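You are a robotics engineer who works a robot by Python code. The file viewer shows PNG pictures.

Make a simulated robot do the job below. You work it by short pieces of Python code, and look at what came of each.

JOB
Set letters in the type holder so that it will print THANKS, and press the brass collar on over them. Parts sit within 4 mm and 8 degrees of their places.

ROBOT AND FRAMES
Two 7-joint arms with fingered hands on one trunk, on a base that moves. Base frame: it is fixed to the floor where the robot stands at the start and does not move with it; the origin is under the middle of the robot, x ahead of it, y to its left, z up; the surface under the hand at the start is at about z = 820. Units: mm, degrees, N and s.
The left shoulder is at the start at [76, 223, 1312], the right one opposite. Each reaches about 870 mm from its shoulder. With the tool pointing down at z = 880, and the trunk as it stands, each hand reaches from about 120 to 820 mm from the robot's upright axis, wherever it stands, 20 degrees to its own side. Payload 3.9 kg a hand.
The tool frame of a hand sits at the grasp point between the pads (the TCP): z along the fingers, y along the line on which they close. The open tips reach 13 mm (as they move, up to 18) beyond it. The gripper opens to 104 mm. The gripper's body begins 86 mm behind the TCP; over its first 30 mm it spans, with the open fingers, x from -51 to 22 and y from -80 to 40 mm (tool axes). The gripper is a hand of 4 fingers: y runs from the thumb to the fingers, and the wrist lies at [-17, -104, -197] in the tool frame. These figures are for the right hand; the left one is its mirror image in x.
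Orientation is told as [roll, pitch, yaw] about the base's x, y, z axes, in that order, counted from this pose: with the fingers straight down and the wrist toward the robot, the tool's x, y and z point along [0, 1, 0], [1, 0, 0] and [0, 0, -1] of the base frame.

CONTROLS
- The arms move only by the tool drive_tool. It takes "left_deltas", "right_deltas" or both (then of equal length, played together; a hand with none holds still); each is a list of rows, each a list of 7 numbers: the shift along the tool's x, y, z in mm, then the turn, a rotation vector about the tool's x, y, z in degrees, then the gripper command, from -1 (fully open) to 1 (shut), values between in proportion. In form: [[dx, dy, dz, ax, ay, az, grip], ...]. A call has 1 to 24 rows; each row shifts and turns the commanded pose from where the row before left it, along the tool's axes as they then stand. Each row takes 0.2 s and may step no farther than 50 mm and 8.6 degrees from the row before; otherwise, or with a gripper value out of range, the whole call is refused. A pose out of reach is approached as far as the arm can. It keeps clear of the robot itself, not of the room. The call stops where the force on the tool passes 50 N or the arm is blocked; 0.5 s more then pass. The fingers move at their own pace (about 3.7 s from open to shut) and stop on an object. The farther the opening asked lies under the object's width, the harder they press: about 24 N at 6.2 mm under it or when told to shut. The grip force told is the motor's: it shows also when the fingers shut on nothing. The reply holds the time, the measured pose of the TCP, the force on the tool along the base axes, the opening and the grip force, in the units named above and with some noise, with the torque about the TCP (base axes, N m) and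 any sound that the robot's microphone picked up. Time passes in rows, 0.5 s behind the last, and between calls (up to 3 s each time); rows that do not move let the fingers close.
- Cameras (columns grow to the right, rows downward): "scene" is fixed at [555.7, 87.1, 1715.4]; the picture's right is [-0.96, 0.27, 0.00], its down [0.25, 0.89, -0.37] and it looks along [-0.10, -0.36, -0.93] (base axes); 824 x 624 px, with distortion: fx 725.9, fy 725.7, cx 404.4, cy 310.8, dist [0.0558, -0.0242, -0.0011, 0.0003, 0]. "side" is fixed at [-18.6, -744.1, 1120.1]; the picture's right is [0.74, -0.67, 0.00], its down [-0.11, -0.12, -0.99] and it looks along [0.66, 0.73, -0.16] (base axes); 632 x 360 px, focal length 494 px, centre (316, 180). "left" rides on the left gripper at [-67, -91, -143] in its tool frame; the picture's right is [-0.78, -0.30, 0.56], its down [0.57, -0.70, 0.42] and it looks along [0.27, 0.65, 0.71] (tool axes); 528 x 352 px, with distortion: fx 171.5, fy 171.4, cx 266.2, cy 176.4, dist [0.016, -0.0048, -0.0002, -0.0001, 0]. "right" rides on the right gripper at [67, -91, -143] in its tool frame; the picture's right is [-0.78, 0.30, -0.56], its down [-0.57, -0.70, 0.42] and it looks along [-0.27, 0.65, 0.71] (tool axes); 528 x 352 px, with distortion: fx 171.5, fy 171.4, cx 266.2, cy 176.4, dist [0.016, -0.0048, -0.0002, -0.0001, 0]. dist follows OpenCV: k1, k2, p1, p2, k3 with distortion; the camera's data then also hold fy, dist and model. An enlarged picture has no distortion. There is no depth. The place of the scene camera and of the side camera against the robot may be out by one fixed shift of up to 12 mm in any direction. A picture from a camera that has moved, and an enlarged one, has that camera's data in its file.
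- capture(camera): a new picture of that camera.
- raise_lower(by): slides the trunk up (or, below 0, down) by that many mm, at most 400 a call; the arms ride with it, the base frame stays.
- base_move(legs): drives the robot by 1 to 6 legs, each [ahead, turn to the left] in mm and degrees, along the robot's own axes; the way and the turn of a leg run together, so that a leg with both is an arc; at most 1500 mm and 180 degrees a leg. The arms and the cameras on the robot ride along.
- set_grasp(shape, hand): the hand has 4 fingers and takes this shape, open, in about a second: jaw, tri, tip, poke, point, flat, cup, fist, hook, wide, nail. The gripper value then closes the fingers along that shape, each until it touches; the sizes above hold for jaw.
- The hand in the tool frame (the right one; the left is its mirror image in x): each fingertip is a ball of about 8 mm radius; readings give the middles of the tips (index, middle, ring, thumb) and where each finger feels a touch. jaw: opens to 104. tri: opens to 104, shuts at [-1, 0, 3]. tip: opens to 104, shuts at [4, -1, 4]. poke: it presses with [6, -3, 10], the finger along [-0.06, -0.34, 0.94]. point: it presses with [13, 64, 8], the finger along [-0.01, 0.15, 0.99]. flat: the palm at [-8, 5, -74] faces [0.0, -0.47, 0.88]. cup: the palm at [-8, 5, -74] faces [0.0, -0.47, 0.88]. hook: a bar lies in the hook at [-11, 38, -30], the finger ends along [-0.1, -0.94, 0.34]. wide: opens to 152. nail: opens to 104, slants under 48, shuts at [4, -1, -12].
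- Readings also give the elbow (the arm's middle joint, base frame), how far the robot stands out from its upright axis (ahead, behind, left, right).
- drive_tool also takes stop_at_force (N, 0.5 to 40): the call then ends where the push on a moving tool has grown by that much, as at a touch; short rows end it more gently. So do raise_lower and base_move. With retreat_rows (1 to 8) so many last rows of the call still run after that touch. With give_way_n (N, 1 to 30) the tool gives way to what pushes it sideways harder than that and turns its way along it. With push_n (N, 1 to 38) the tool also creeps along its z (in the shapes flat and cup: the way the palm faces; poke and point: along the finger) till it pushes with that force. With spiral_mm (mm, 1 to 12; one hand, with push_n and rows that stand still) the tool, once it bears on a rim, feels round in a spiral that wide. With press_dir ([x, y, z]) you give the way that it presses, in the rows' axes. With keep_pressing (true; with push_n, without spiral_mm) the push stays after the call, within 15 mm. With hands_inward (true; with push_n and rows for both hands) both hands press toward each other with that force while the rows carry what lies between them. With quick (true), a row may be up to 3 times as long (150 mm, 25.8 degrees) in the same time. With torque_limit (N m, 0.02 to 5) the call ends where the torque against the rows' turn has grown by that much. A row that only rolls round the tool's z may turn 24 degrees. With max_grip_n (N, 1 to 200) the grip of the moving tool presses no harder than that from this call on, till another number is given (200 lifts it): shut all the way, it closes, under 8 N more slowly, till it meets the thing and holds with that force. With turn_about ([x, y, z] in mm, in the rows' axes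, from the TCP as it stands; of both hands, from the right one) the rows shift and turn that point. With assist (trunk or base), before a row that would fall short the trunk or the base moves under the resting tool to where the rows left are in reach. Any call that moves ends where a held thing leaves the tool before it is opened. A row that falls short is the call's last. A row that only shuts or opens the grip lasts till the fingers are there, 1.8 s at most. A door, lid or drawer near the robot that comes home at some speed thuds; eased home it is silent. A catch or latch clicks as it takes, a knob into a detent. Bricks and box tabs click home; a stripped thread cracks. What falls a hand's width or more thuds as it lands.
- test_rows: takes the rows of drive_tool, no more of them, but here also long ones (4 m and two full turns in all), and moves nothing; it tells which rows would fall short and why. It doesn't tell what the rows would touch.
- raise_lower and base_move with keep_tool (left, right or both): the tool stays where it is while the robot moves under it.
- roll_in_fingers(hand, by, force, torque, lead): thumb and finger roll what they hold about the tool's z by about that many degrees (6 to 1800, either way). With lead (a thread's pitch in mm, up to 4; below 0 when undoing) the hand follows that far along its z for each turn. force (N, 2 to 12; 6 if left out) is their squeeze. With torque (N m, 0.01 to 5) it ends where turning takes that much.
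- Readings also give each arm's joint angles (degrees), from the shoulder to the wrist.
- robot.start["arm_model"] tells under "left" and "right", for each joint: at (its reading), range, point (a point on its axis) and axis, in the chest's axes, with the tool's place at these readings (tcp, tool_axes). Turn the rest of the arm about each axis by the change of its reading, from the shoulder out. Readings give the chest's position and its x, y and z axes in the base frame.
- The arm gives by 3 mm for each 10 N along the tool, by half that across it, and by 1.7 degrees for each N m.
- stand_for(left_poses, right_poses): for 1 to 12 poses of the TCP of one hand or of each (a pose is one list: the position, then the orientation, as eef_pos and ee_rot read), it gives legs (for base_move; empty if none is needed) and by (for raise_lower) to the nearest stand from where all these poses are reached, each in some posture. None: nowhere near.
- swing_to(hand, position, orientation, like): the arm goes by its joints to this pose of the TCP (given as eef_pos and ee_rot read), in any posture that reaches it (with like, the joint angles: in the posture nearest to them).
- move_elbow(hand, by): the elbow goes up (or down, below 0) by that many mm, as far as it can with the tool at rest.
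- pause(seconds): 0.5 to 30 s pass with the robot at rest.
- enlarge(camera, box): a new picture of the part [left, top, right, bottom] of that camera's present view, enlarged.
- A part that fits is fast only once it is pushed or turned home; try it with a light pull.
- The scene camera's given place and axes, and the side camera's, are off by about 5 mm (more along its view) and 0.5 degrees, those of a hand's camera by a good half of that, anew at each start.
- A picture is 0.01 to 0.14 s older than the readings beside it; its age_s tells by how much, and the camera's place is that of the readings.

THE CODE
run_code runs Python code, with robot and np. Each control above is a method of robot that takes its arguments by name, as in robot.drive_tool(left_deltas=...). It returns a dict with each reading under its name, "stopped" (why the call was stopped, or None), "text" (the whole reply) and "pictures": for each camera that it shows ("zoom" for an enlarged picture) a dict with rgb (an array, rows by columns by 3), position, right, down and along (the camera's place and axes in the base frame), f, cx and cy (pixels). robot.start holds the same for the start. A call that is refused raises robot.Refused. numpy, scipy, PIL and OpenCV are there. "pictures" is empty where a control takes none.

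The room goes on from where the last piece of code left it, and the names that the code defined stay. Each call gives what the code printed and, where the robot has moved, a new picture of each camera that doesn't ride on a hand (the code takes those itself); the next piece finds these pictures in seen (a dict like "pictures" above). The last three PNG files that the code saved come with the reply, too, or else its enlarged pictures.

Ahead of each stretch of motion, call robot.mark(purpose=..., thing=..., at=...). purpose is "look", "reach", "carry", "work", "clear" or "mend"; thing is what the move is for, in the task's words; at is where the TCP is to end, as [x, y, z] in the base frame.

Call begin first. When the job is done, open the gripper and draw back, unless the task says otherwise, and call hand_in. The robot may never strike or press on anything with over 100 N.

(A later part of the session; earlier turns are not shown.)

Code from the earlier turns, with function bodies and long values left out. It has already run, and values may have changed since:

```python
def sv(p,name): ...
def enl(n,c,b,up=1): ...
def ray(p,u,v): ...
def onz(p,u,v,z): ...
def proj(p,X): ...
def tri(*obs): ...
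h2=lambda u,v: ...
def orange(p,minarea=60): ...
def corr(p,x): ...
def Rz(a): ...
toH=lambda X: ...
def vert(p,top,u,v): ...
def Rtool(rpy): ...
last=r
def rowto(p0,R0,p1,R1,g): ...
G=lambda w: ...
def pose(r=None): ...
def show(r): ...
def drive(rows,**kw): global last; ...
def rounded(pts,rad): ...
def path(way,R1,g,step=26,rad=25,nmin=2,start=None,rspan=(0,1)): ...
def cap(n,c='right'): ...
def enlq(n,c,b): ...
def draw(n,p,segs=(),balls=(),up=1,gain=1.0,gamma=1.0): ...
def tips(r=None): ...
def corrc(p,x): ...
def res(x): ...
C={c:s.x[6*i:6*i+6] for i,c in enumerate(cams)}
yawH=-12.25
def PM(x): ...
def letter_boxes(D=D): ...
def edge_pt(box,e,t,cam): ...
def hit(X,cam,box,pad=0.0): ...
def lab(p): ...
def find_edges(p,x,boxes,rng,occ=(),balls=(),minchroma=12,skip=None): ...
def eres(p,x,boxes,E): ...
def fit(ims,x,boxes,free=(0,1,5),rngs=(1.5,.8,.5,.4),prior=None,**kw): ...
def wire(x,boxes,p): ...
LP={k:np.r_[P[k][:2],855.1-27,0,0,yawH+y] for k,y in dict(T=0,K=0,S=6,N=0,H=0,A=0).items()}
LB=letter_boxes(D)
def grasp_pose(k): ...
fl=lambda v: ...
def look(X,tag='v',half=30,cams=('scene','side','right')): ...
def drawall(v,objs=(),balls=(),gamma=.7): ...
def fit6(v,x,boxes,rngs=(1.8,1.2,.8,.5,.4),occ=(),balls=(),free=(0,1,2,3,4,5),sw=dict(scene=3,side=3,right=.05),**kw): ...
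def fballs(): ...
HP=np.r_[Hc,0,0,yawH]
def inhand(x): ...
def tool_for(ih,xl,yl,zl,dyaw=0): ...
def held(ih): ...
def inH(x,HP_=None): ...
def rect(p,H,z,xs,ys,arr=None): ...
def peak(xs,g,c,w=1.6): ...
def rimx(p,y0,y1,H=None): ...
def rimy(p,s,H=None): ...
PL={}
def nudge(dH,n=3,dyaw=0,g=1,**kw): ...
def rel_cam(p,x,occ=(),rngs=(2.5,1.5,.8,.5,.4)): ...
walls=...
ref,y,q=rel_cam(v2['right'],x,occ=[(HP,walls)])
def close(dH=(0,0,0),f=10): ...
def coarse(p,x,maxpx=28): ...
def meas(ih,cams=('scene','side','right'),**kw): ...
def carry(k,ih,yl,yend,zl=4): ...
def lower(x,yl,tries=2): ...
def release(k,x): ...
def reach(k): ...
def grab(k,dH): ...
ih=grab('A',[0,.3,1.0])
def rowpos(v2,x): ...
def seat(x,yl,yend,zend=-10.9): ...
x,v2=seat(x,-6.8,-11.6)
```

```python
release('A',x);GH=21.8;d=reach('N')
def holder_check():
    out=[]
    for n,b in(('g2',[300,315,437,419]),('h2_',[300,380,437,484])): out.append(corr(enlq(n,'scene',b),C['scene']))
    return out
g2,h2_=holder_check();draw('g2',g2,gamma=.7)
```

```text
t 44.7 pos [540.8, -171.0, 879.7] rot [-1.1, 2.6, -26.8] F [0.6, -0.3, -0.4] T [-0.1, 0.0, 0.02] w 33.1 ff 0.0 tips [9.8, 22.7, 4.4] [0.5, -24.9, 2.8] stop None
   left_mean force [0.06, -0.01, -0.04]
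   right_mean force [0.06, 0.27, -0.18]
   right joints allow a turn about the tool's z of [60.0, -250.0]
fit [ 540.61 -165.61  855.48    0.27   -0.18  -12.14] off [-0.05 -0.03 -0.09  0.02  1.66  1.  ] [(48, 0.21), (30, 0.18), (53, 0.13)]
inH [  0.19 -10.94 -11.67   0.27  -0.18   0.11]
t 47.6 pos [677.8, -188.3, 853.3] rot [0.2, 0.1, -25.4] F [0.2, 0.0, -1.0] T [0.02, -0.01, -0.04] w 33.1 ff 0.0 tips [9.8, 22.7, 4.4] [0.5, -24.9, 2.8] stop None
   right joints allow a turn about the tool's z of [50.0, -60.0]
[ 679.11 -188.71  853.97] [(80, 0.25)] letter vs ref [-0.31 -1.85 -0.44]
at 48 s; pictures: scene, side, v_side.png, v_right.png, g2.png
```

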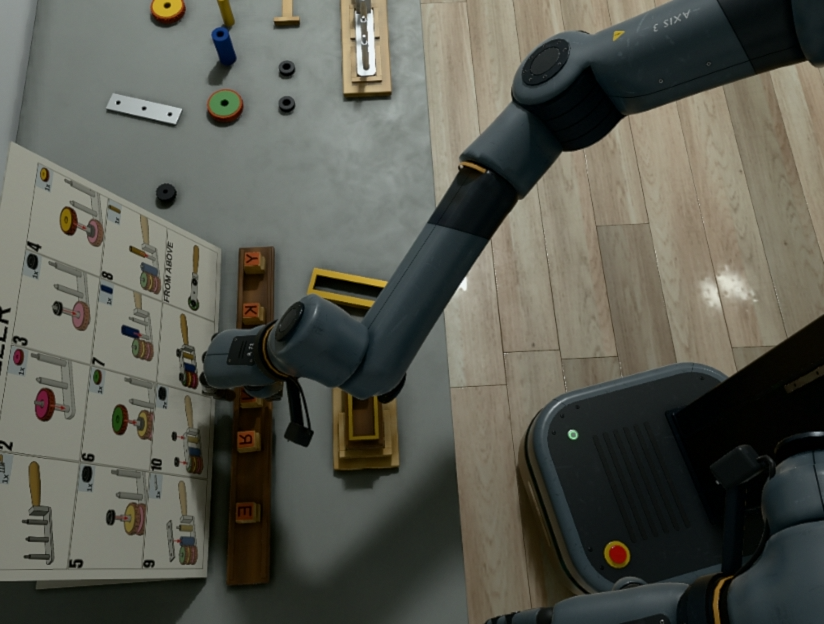

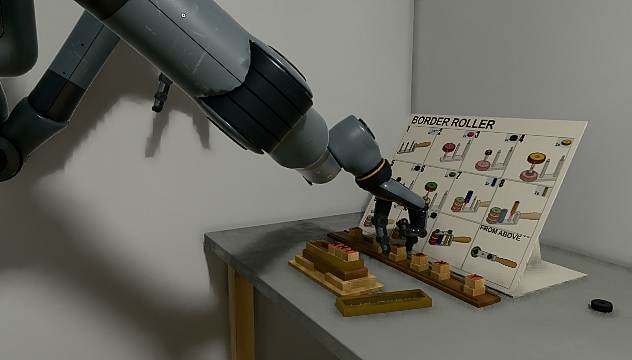

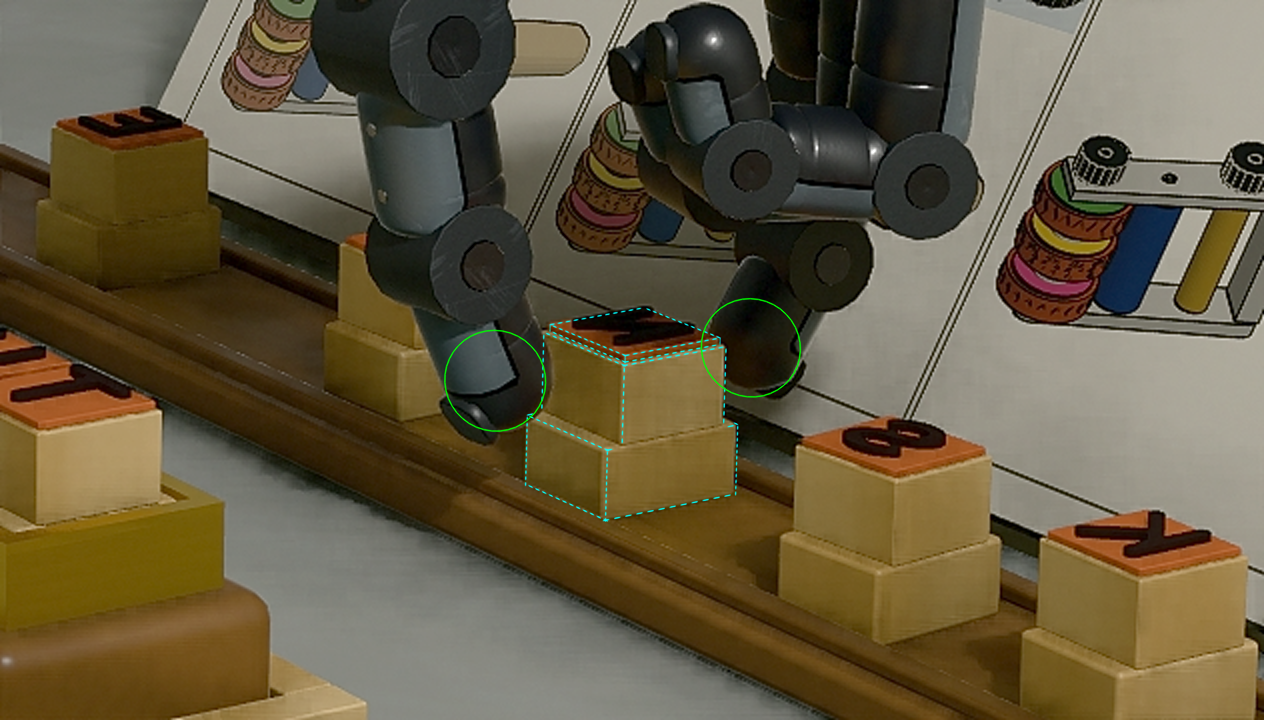

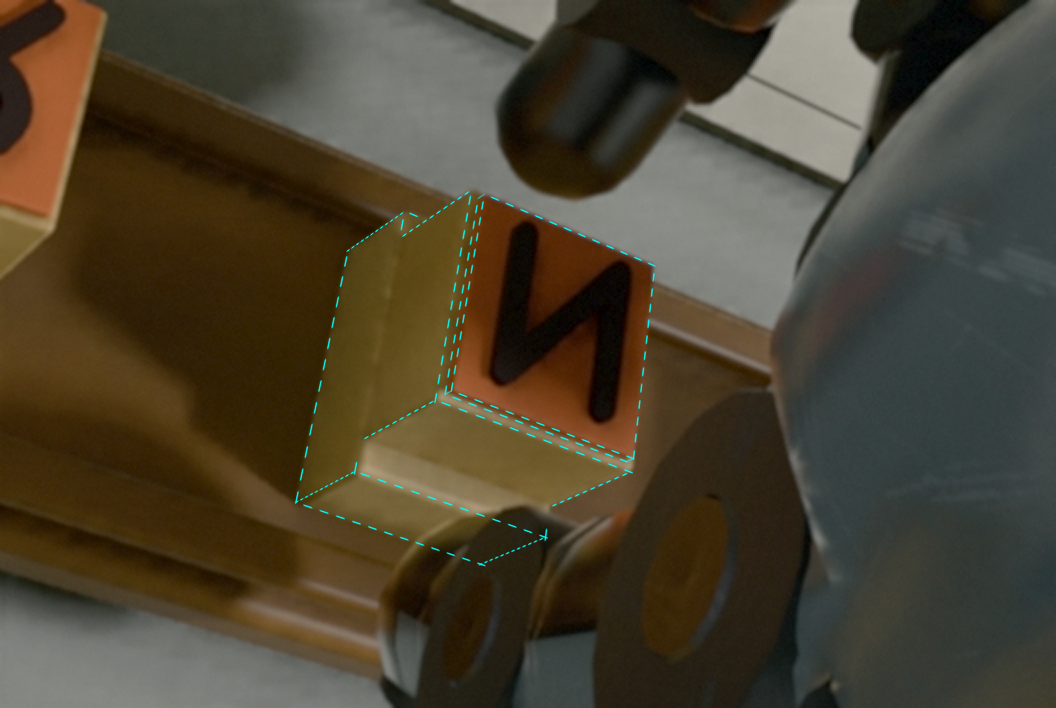

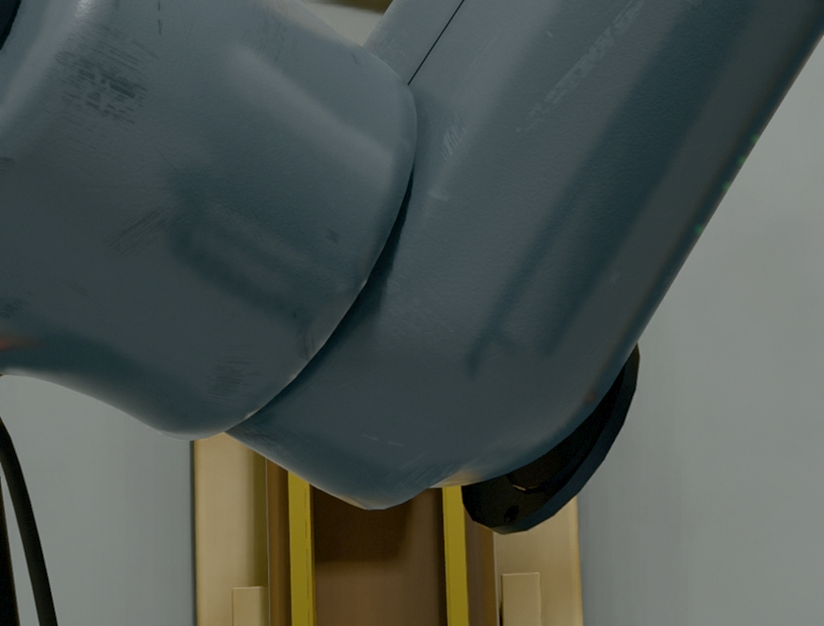

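```python
print(rimx(h2_,30,55),rimy(h2_,1))
ih=grab('N',[.4,0,.5])
r=carry('N',ih,14,9.2,zl=3.5)
x,v2=meas(ih);drawall(v2,[(x,LB)])
```

```text
[-17.07 -12.86  13.55  18.01] [61.08 64.94]
t 49.1 pos [677.9, -188.1, 853.6] rot [0.2, 0.0, -25.4] F [-0.3, -0.2, 0.5] T [-0.02, 0.0, -0.01] w 20.3 ff 9.7 tips [8.0, 14.0, 2.8] [-0.7, -15.6, 1.5] stop None
   right_touch [[6.1, 9.2, 3.0], None, None, [1.1, -9.4, 2.1]]
   right joints allow a turn about the tool's z of [50.0, -60.0]
fit [ 678.73 -184.76  830.5     0.16    2.31   -7.17] off [ 0.05  0.04 -0.23  0.99] [(66, 0.16), (66, 0.2)]
[ 3.3  -0.68 23.11] [-1.12 -0.44  0.92  0.16  2.31  5.07]
t 52.1 pos [544.5, -145.0, 895.5] rot [0.3, -0.9, -27.9] F [0.2, 0.0, -0.8] T [0.01, -0.02, 0.01] w 17.5 ff 9.7 tips [8.5, 14.4, 3.8] [-0.4, -17.1, 2.6] stop None
   right_touch [[7.0, 9.1, 3.9], None, None, [2.1, -10.7, 2.9]]
   right joints allow a turn about the tool's z of [50.0, -90.0]
fit [ 545.73 -140.98  871.04    0.04    0.48  -13.1 ] off [-0.12 -0.04 -0.14  0.08  5.87 -8.85] [(63, 0.41), (25, 0.49), (58, 0.36)]
inH [-0.02 14.21  3.88  0.04  0.48 -0.85]
at 52 s; pictures: scene, side, v_scene.png, v_side.png, v_right.png
```

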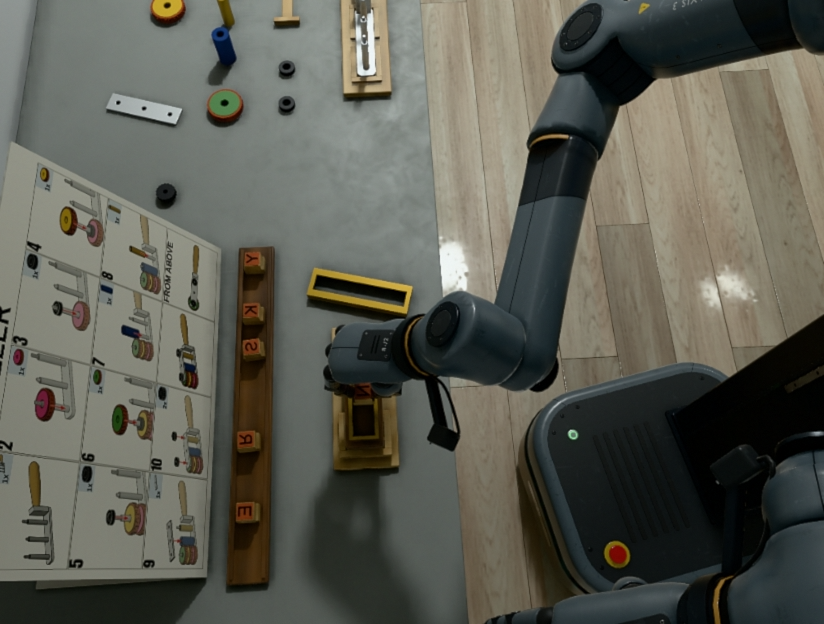

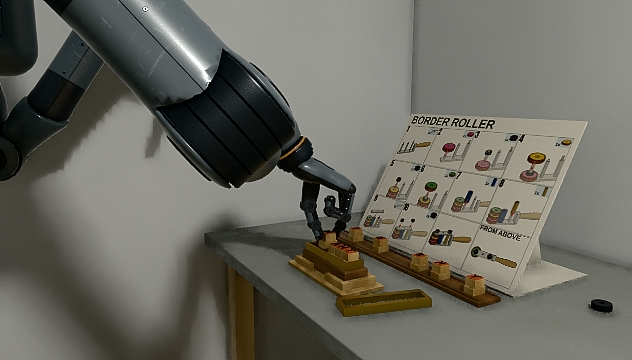

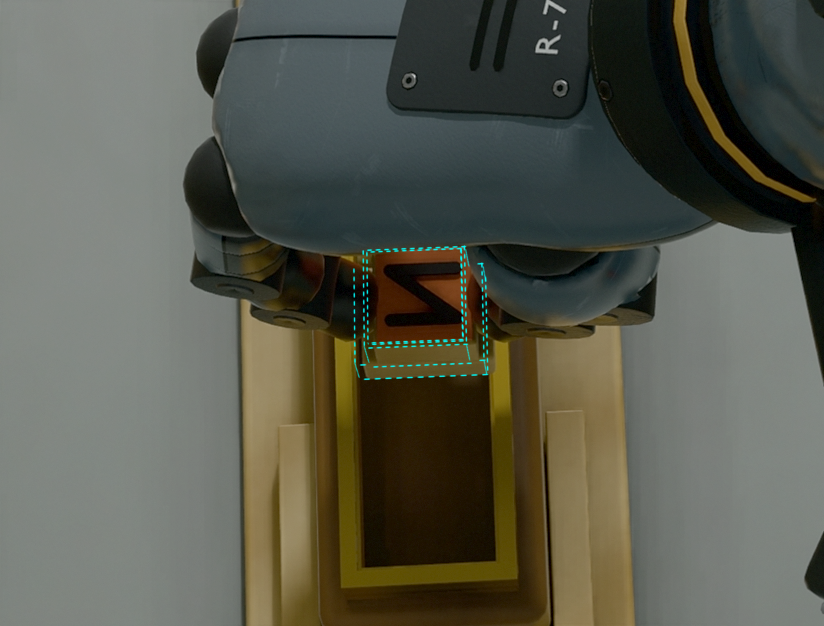

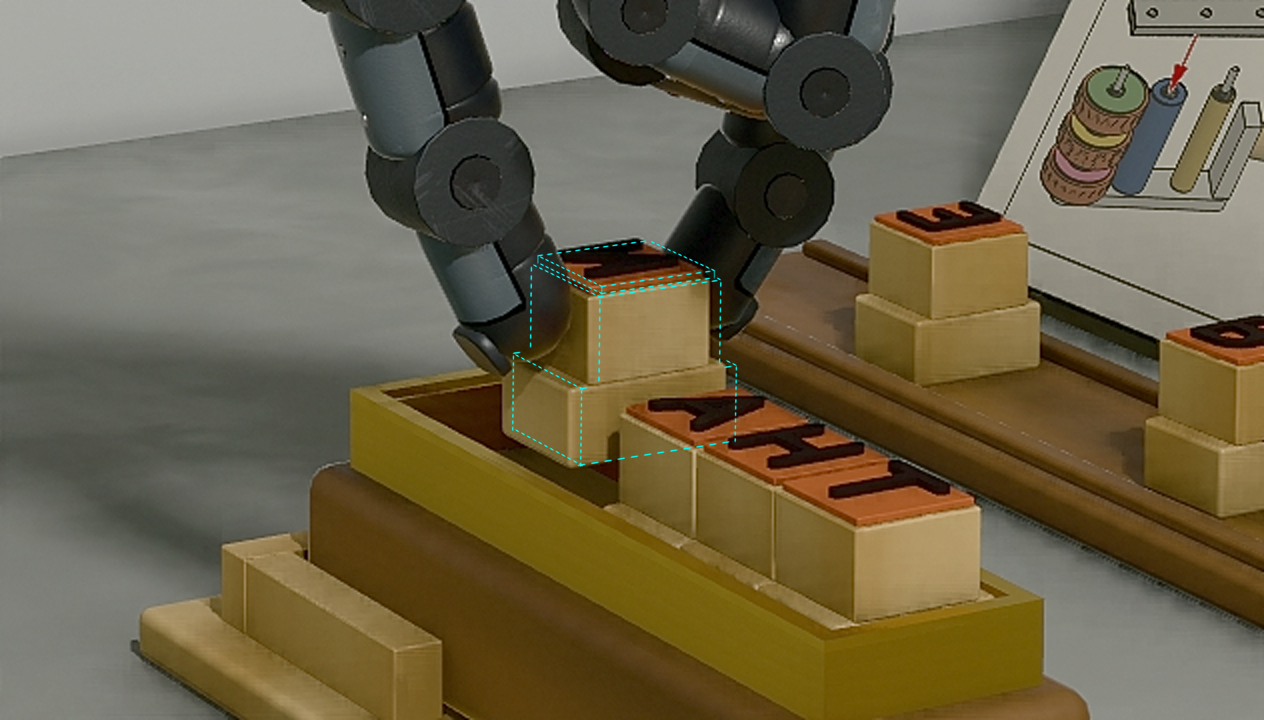

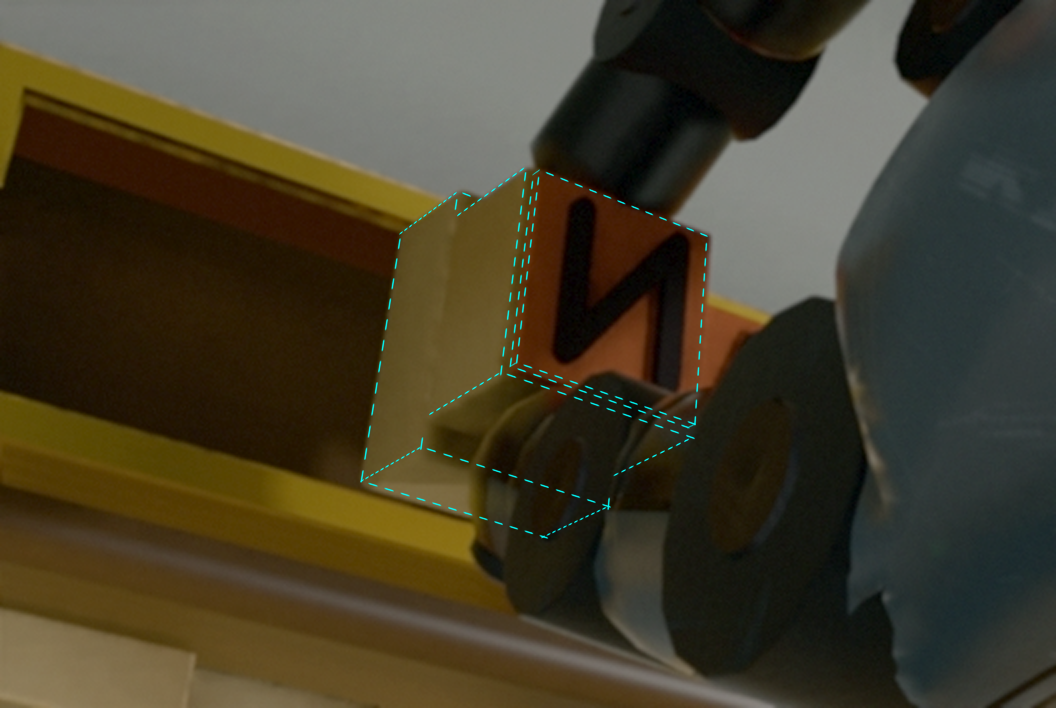

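```python
import io,contextlib
def score(v2,x,boxes,**kw):
    s=0
    for c,p in v2.items():
        e=eres(p,x,boxes,find_edges(p,x,boxes,.6,**kw));s+=np.exp(-(e/.7)**2).sum()
    return s
def multifit(v,x0,boxes,starts,**kw):
    best=None
    for d in starts:
        y=x0.copy();y[:3]+=Rz(yawH)@np.array(d,float);vv=dict(v)
        if 'right' in vv and len(boxes)==3: vv['right']=coarse(v['right'],y)
        with contextlib.redirect_stdout(io.StringIO()) as f: y,v2=fit6(vv,y,boxes,**kw)
        s=score(v2,y,boxes,occ=kw.get('occ',()),balls=kw.get('balls',()))
        if best is None or s>best[0]: best=(s,y,v2,f.getvalue())
    print(round(best[0]),best[3].strip());return best[1],best[2]
def meas(ih,cams=('scene','side','right'),**kw):
    x0=held(ih);v=look(x0[:3]+[0,0,10],cams=cams)
    for p in v.values(): lab(p)
    yl=inH(x0)[1]
    if yl<40:
        e=rimx(v['scene'],yl+17,min(yl+35,59));ey=rimy(v['scene'],1) if yl>0 else [61.15,65.05]
        print('rim',e,ey);HP[:3]+=Rz(yawH)@[np.clip(e.mean(),-.8,.8),np.clip(ey[1]-65.05,-.5,.5),0]
    occ=[(HP,walls)]+[(PL[k],LB) for k in PL]
    x,v2=multifit(v,x0,LB,[(0,0,0),(-1.8,0,0),(1.8,0,0),(0,1.6,0),(0,-1.6,0)],balls=fballs(),occ=occ,**kw);print('inH',inH(x));return x,v2
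x,v2=meas(ih);drawall({c:v2[c] for c in('scene','side')},[(x,LB)])
```

```text
rim [-17.16 -12.89  13.77  17.96] [61.1 64.9]
129 fit [ 544.29 -140.63  871.12    0.02   -0.2   -12.92] off [-0.25 -0.1  -0.36  0.12  5.94 -7.46] [(85, 0.31), (51, 0.27), (61, 0.27)]
inH [-1.93 14.4   3.96  0.02 -0.2  -0.67]
at 52 s; pictures: v_scene.png, v_side.png
```

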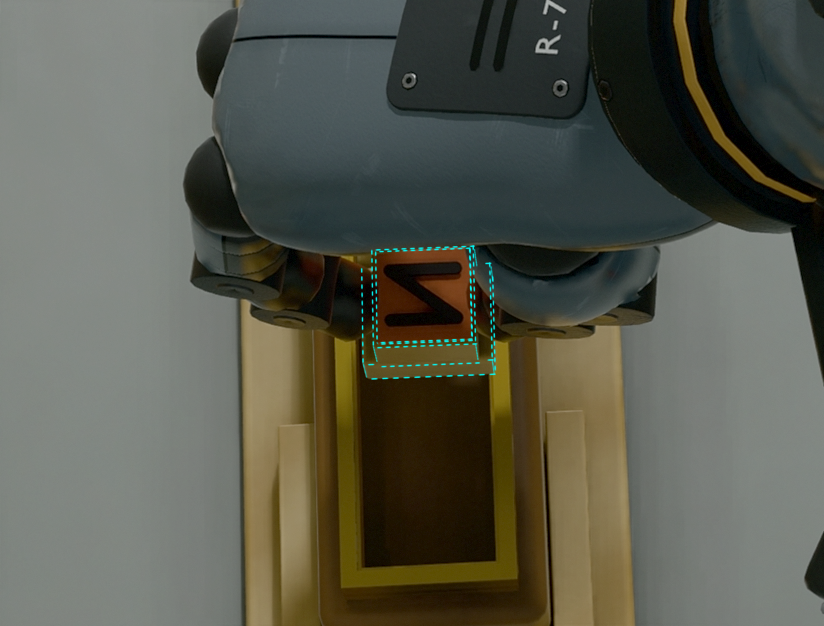

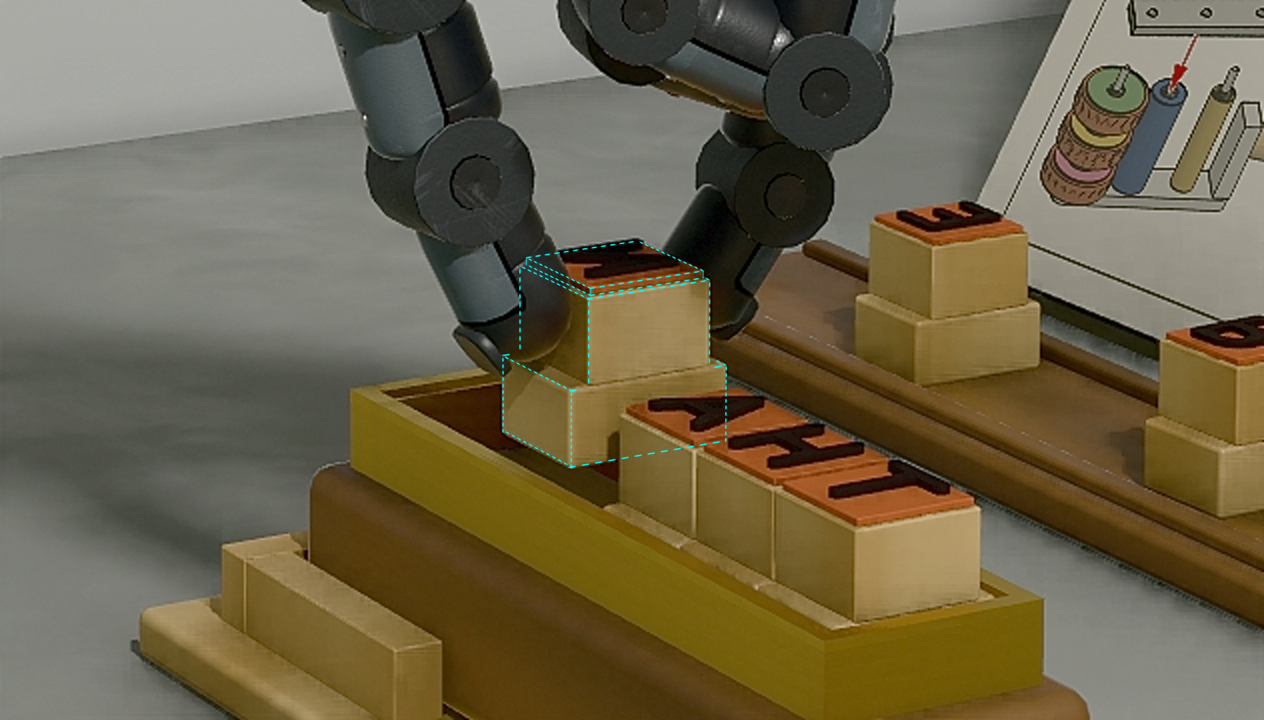

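```python
x,v2=seat(x,13,8.6)
```

```text
t 53.0 pos [546.0, -146.2, 892.6] rot [0.2, -0.9, -27.5] F [-0.5, 0.1, 0.5] T [-0.02, -0.01, 0.02] w 17.5 ff 9.9 tips [8.5, 14.4, 3.8] [-0.4, -17.1, 2.6] stop None
   right_touch [[6.9, 9.2, 4.1], None, None, [2.2, -10.0, 3.1]]
   right joints allow a turn about the tool's z of [70.0, -260.0]
rim [-17.57 -13.35  13.35  17.53] [61.27 65.09]
135 fit [ 545.63 -142.18  868.2     0.02    0.38  -12.49] off [-0.13 -0.07 -0.16  0.1   0.87 -9.38] [(85, 0.24), (49, 0.33), (63, 0.22)]
inH [-0.28 13.13  1.04  0.02  0.38 -0.24]
t 54.5 pos [546.3, -147.4, 882.7] rot [0.3, -1.4, -27.4] F [-1.0, 0.0, 0.7] T [0.0, 0.02, 0.01] w 18.4 ff 9.7 tips [8.3, 13.9, 2.7] [-0.4, -17.1, 2.6] stop None
   right_touch [[7.3, 8.8, 3.6], None, None, [2.3, -10.9, 3.1]]
   right joints allow a turn about the tool's z of [60.0, -80.0]
rim [-17.46 -13.31  13.35  17.56] [61.23 65.03]
92 fit [ 545.85 -143.9   858.47   -0.45   -1.    -12.1 ] off [0.03 0.01 0.06 0.01 7.65 0.04] [(62, 0.42), (23, 0.17), (57, 0.24)]
inH [ 0.27 11.51 -8.68 -0.45 -1.    0.15]
t 55.8 pos [544.8, -149.9, 880.2] rot [0.4, -1.3, -27.5] F [1.0, 0.7, 1.0] T [0.01, 0.02, 0.02] w 18.5 ff 9.9 tips [8.3, 13.9, 2.7] [-0.4, -17.1, 2.6] stop None
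   right_touch [[6.5, 9.3, 3.3], None, None, [2.0, -10.5, 3.1]]
   right joints allow a turn about the tool's z of [60.0, -80.0]
rim [-17.49 -13.34  13.32  17.52] [61.21 65.03]
93 fit [ 545.43 -146.2   856.49    0.3    -1.39  -12.3 ] off [-0.08 -0.04 -0.09  0.06 -8.05  2.12] [(61, 0.26), (16, 0.34), (57, 0.25)]
inH [  0.34   9.19 -10.66   0.3   -1.39  -0.05]
at 56 s; pictures: scene, side, v_scene.png, v_side.png, v_right.png
```

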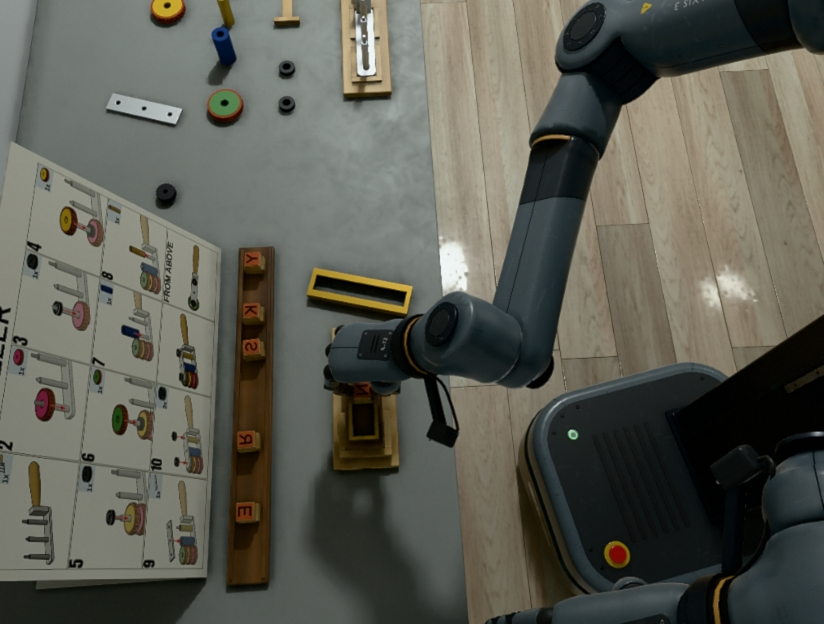

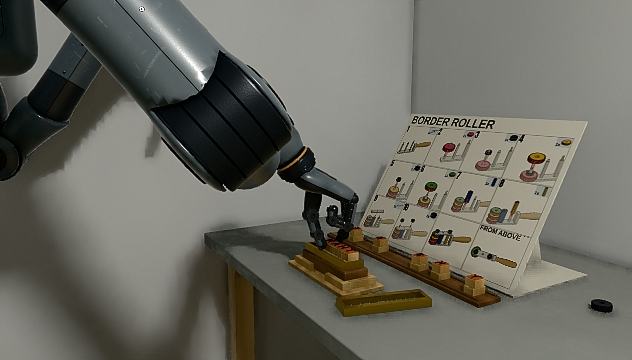

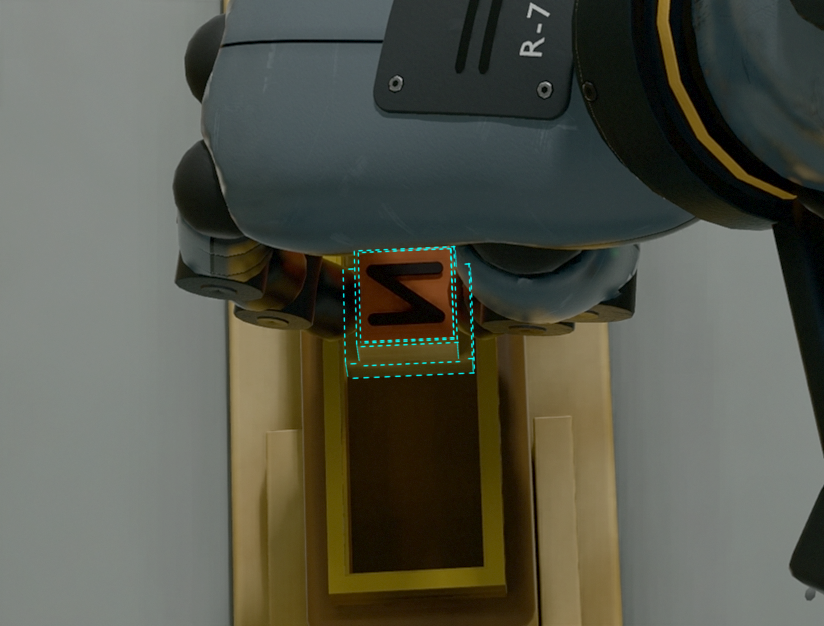

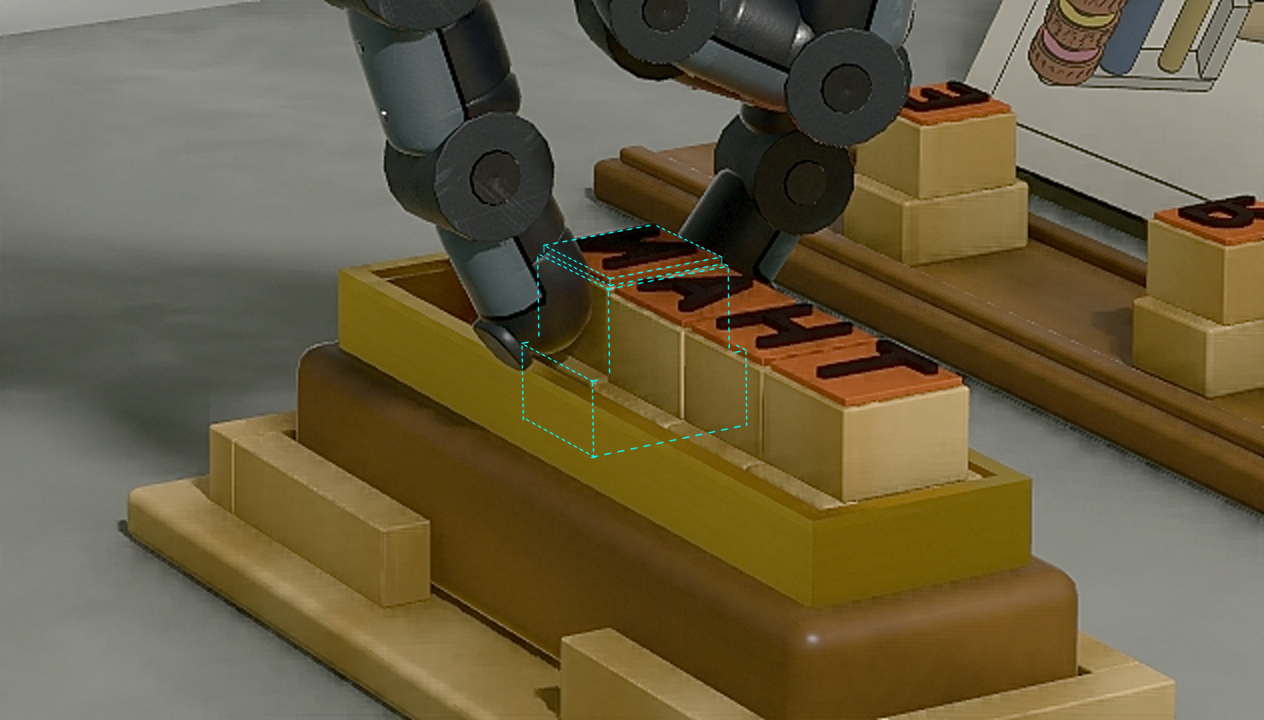

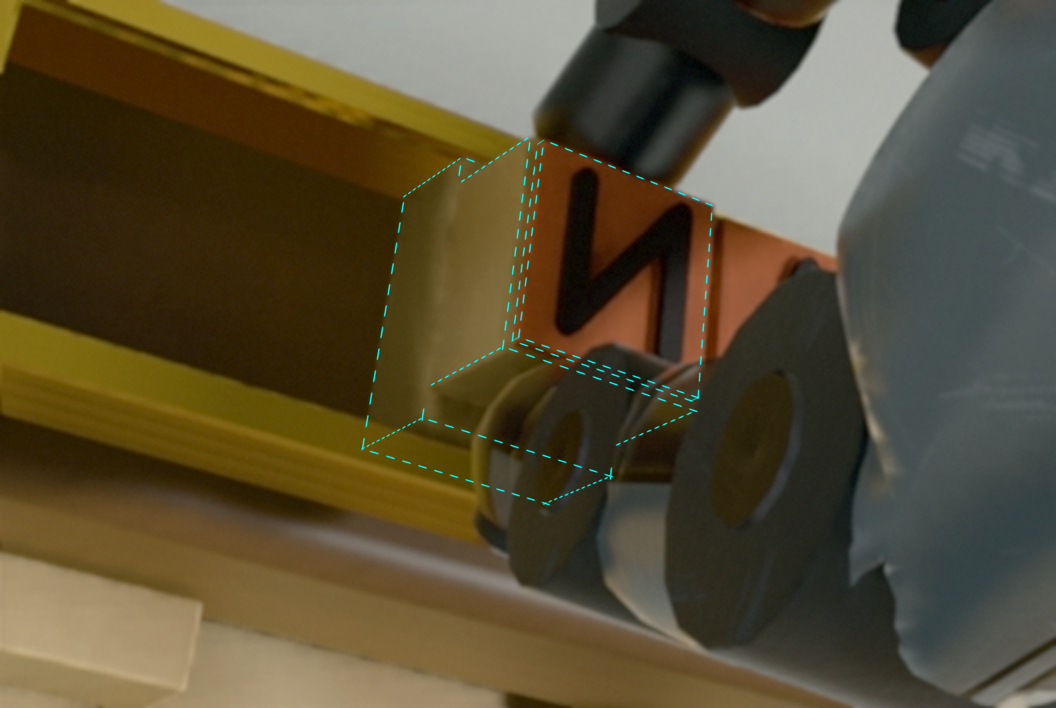

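```python
release('N',x);GH=22.0;d=reach('K')
```

```text
t 57.3 pos [544.7, -150.4, 879.9] rot [0.4, -1.3, -27.5] F [-0.6, 0.0, -0.3] T [-0.01, 0.0, -0.01] w 33.9 ff 0.0 tips [9.2, 22.8, 4.3] [-0.4, -24.5, 3.1] stop None
   left_mean force [0.19, 0.18, -0.05]
   right_mean force [0.06, 0.22, 0.07]
   right joints allow a turn about the tool's z of [60.0, -80.0]
rim [-17.42 -13.32  13.33  17.52] [61.24 65.09]
116 fit [ 545.25 -146.19  855.58    0.21   -0.41  -12.02] off [-0.21 -0.1  -0.27  0.12  1.46 -9.62] [(82, 0.28), (26, 0.19), (70, 0.25)]
inH [  0.13   9.13 -11.58   0.21  -0.41   0.23]
t 60.3 pos [654.3, -298.6, 855.2] rot [-0.1, 0.1, -25.6] F [-0.7, 0.2, 0.8] T [-0.01, 0.0, 0.0] w 34.7 ff 0.1 tips [9.2, 22.8, 4.3] [-0.4, -24.5, 3.1] stop None
   right joints allow a turn about the tool's z of [80.0, -50.0]
[ 655.28 -297.57  854.17] [(81, 0.18)] letter vs ref [-0.59 -1.28 -2.52]
at 60 s; pictures: scene, side, v_side.png, v_right.png
```

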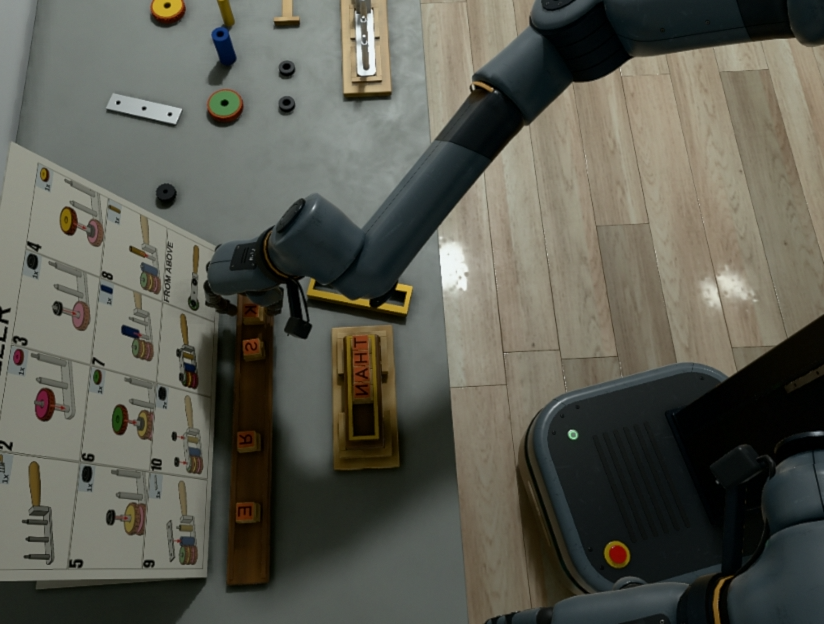

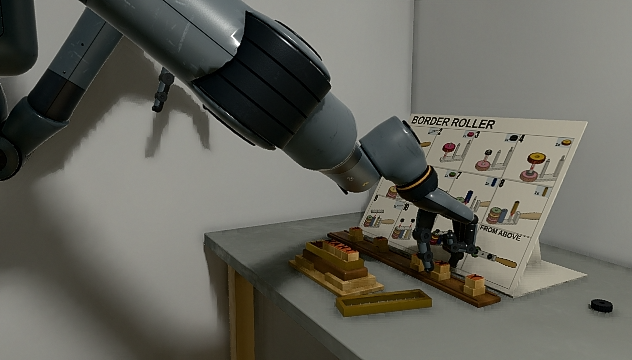

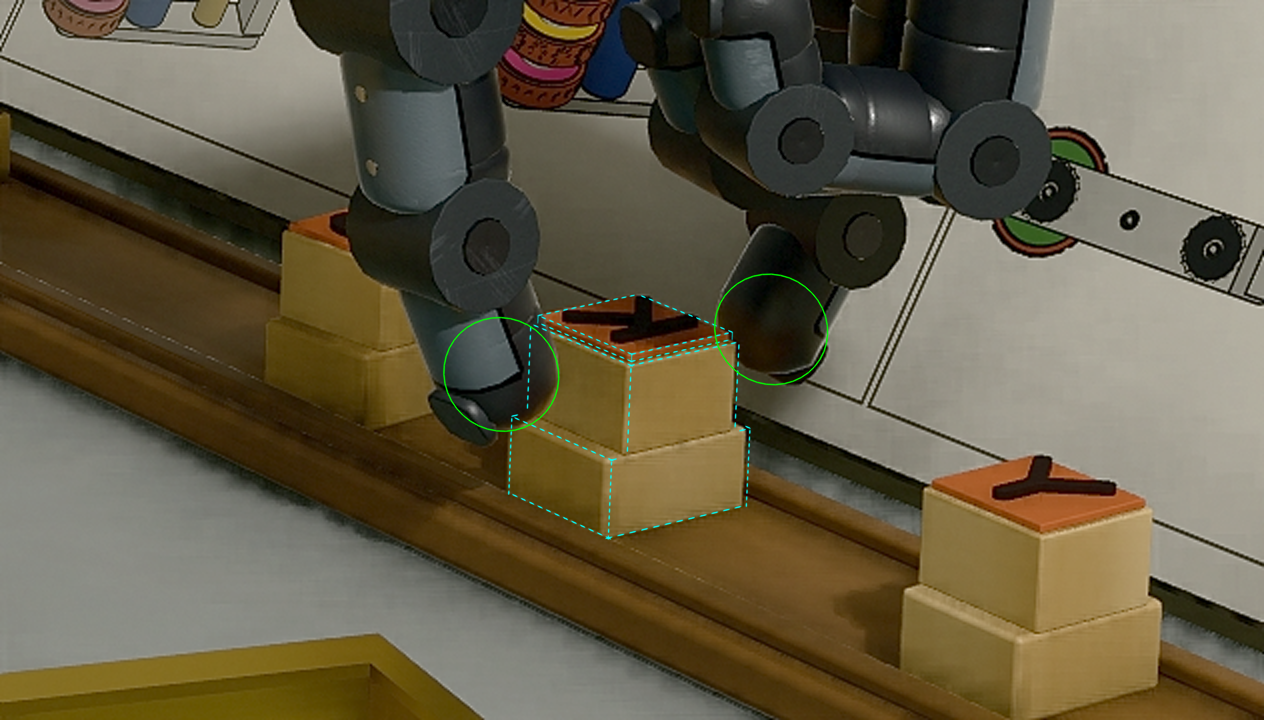

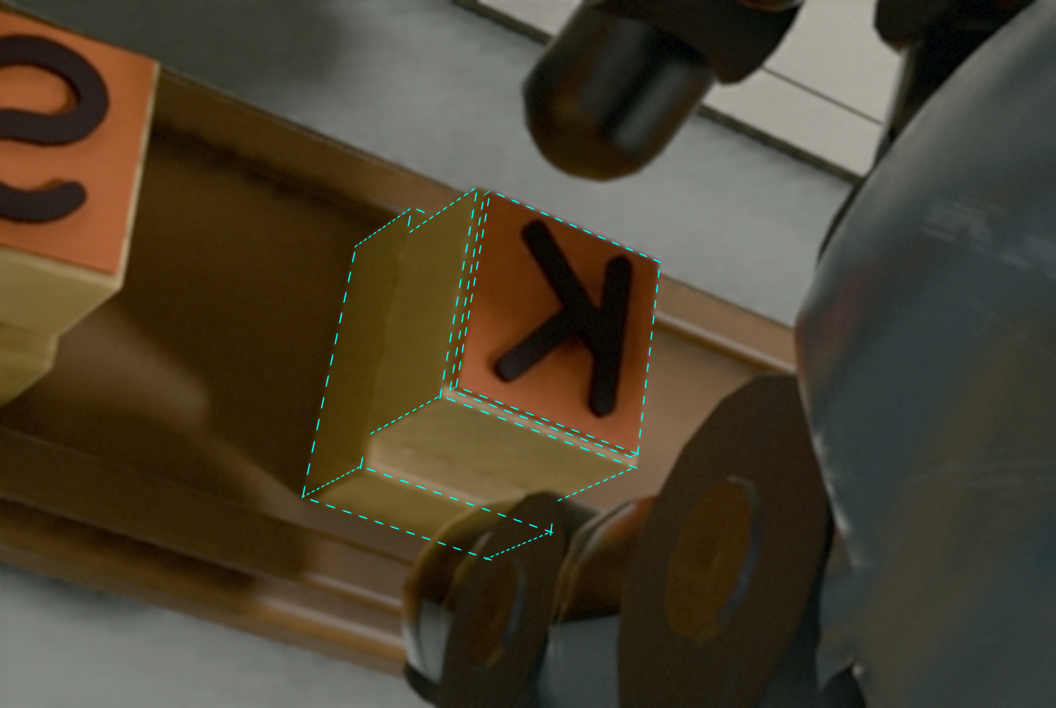

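```python
def holder_update():
    g2,h2_=holder_check();a=rimx(g2,-58,-35);b=rimx(h2_,35,58);ey=rimy(h2_,1);print(a,b,ey)
    xa,xb=a[[0,3]].mean(),b[[0,3]].mean();HP[:3]+=Rz(yawH)@[(xa+xb)/2-.07,ey[1]-65.04,0];HP[5]-=np.degrees((xb-xa)/93);print(HP);return g2,h2_
g2,h2_=holder_update()
ih=grab('K',[0,0,-1.3])
r=carry('K',ih,34,29.2,zl=3.5)
x,v2=meas(ih);drawall(v2,[(x,LB)])
```

```text
[-17.46 -13.32  13.33  17.6 ] [-17.46 -13.35  13.28  17.52] [61.19 65.02]
[ 543.16 -155.1   867.16    0.      0.    -12.23]
t 62.2 pos [654.7, -297.6, 853.1] rot [0.0, 0.0, -25.6] F [-0.5, -0.3, -0.8] T [0.01, 0.01, 0.01] w 17.9 ff 10.2 tips [8.6, 16.2, 3.5] [-2.1, -13.8, 2.1] stop None
   right_touch [[6.2, 10.0, 3.7], None, None, [1.1, -7.7, 1.7]]
   right joints allow a turn about the tool's z of [80.0, -50.0]
fit [ 655.24 -294.79  830.3    -0.23    2.48   -5.8 ] off [ 0.06  0.04 -4.36  1.96] [(68, 0.15), (65, 0.33)]
[ 2.77 -0.73 22.8 ] [-0.81 -1.61  0.72 -0.23  2.48  6.63]
t 65.9 pos [549.0, -124.4, 893.5] rot [0.5, -1.4, -29.8] F [-0.7, 0.3, -0.9] T [0.01, 0.02, 0.0] w 18.3 ff 10.7 tips [7.5, 15.2, 3.9] [0.7, -14.6, 2.3] stop None
   right_touch [[7.5, 10.7, 3.5], None, None, [1.1, -8.7, 2.2]]
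   right joints allow a turn about the tool's z of [50.0, -90.0]
rim [-17.65 -13.35  13.34  17.52] [61.23 65.03]
121 fit [ 550.36 -121.05  870.55   -0.03   -0.09  -12.85] off [-0.17 -0.06 -0.24  0.11  9.71 -2.81] [(54, 0.16), (55, 0.25), (60, 0.27)]
inH [-0.13 34.82  3.39 -0.03 -0.09 -0.62]
at 66 s; pictures: scene, side, v_scene.png, v_side.png, v_right.png
```

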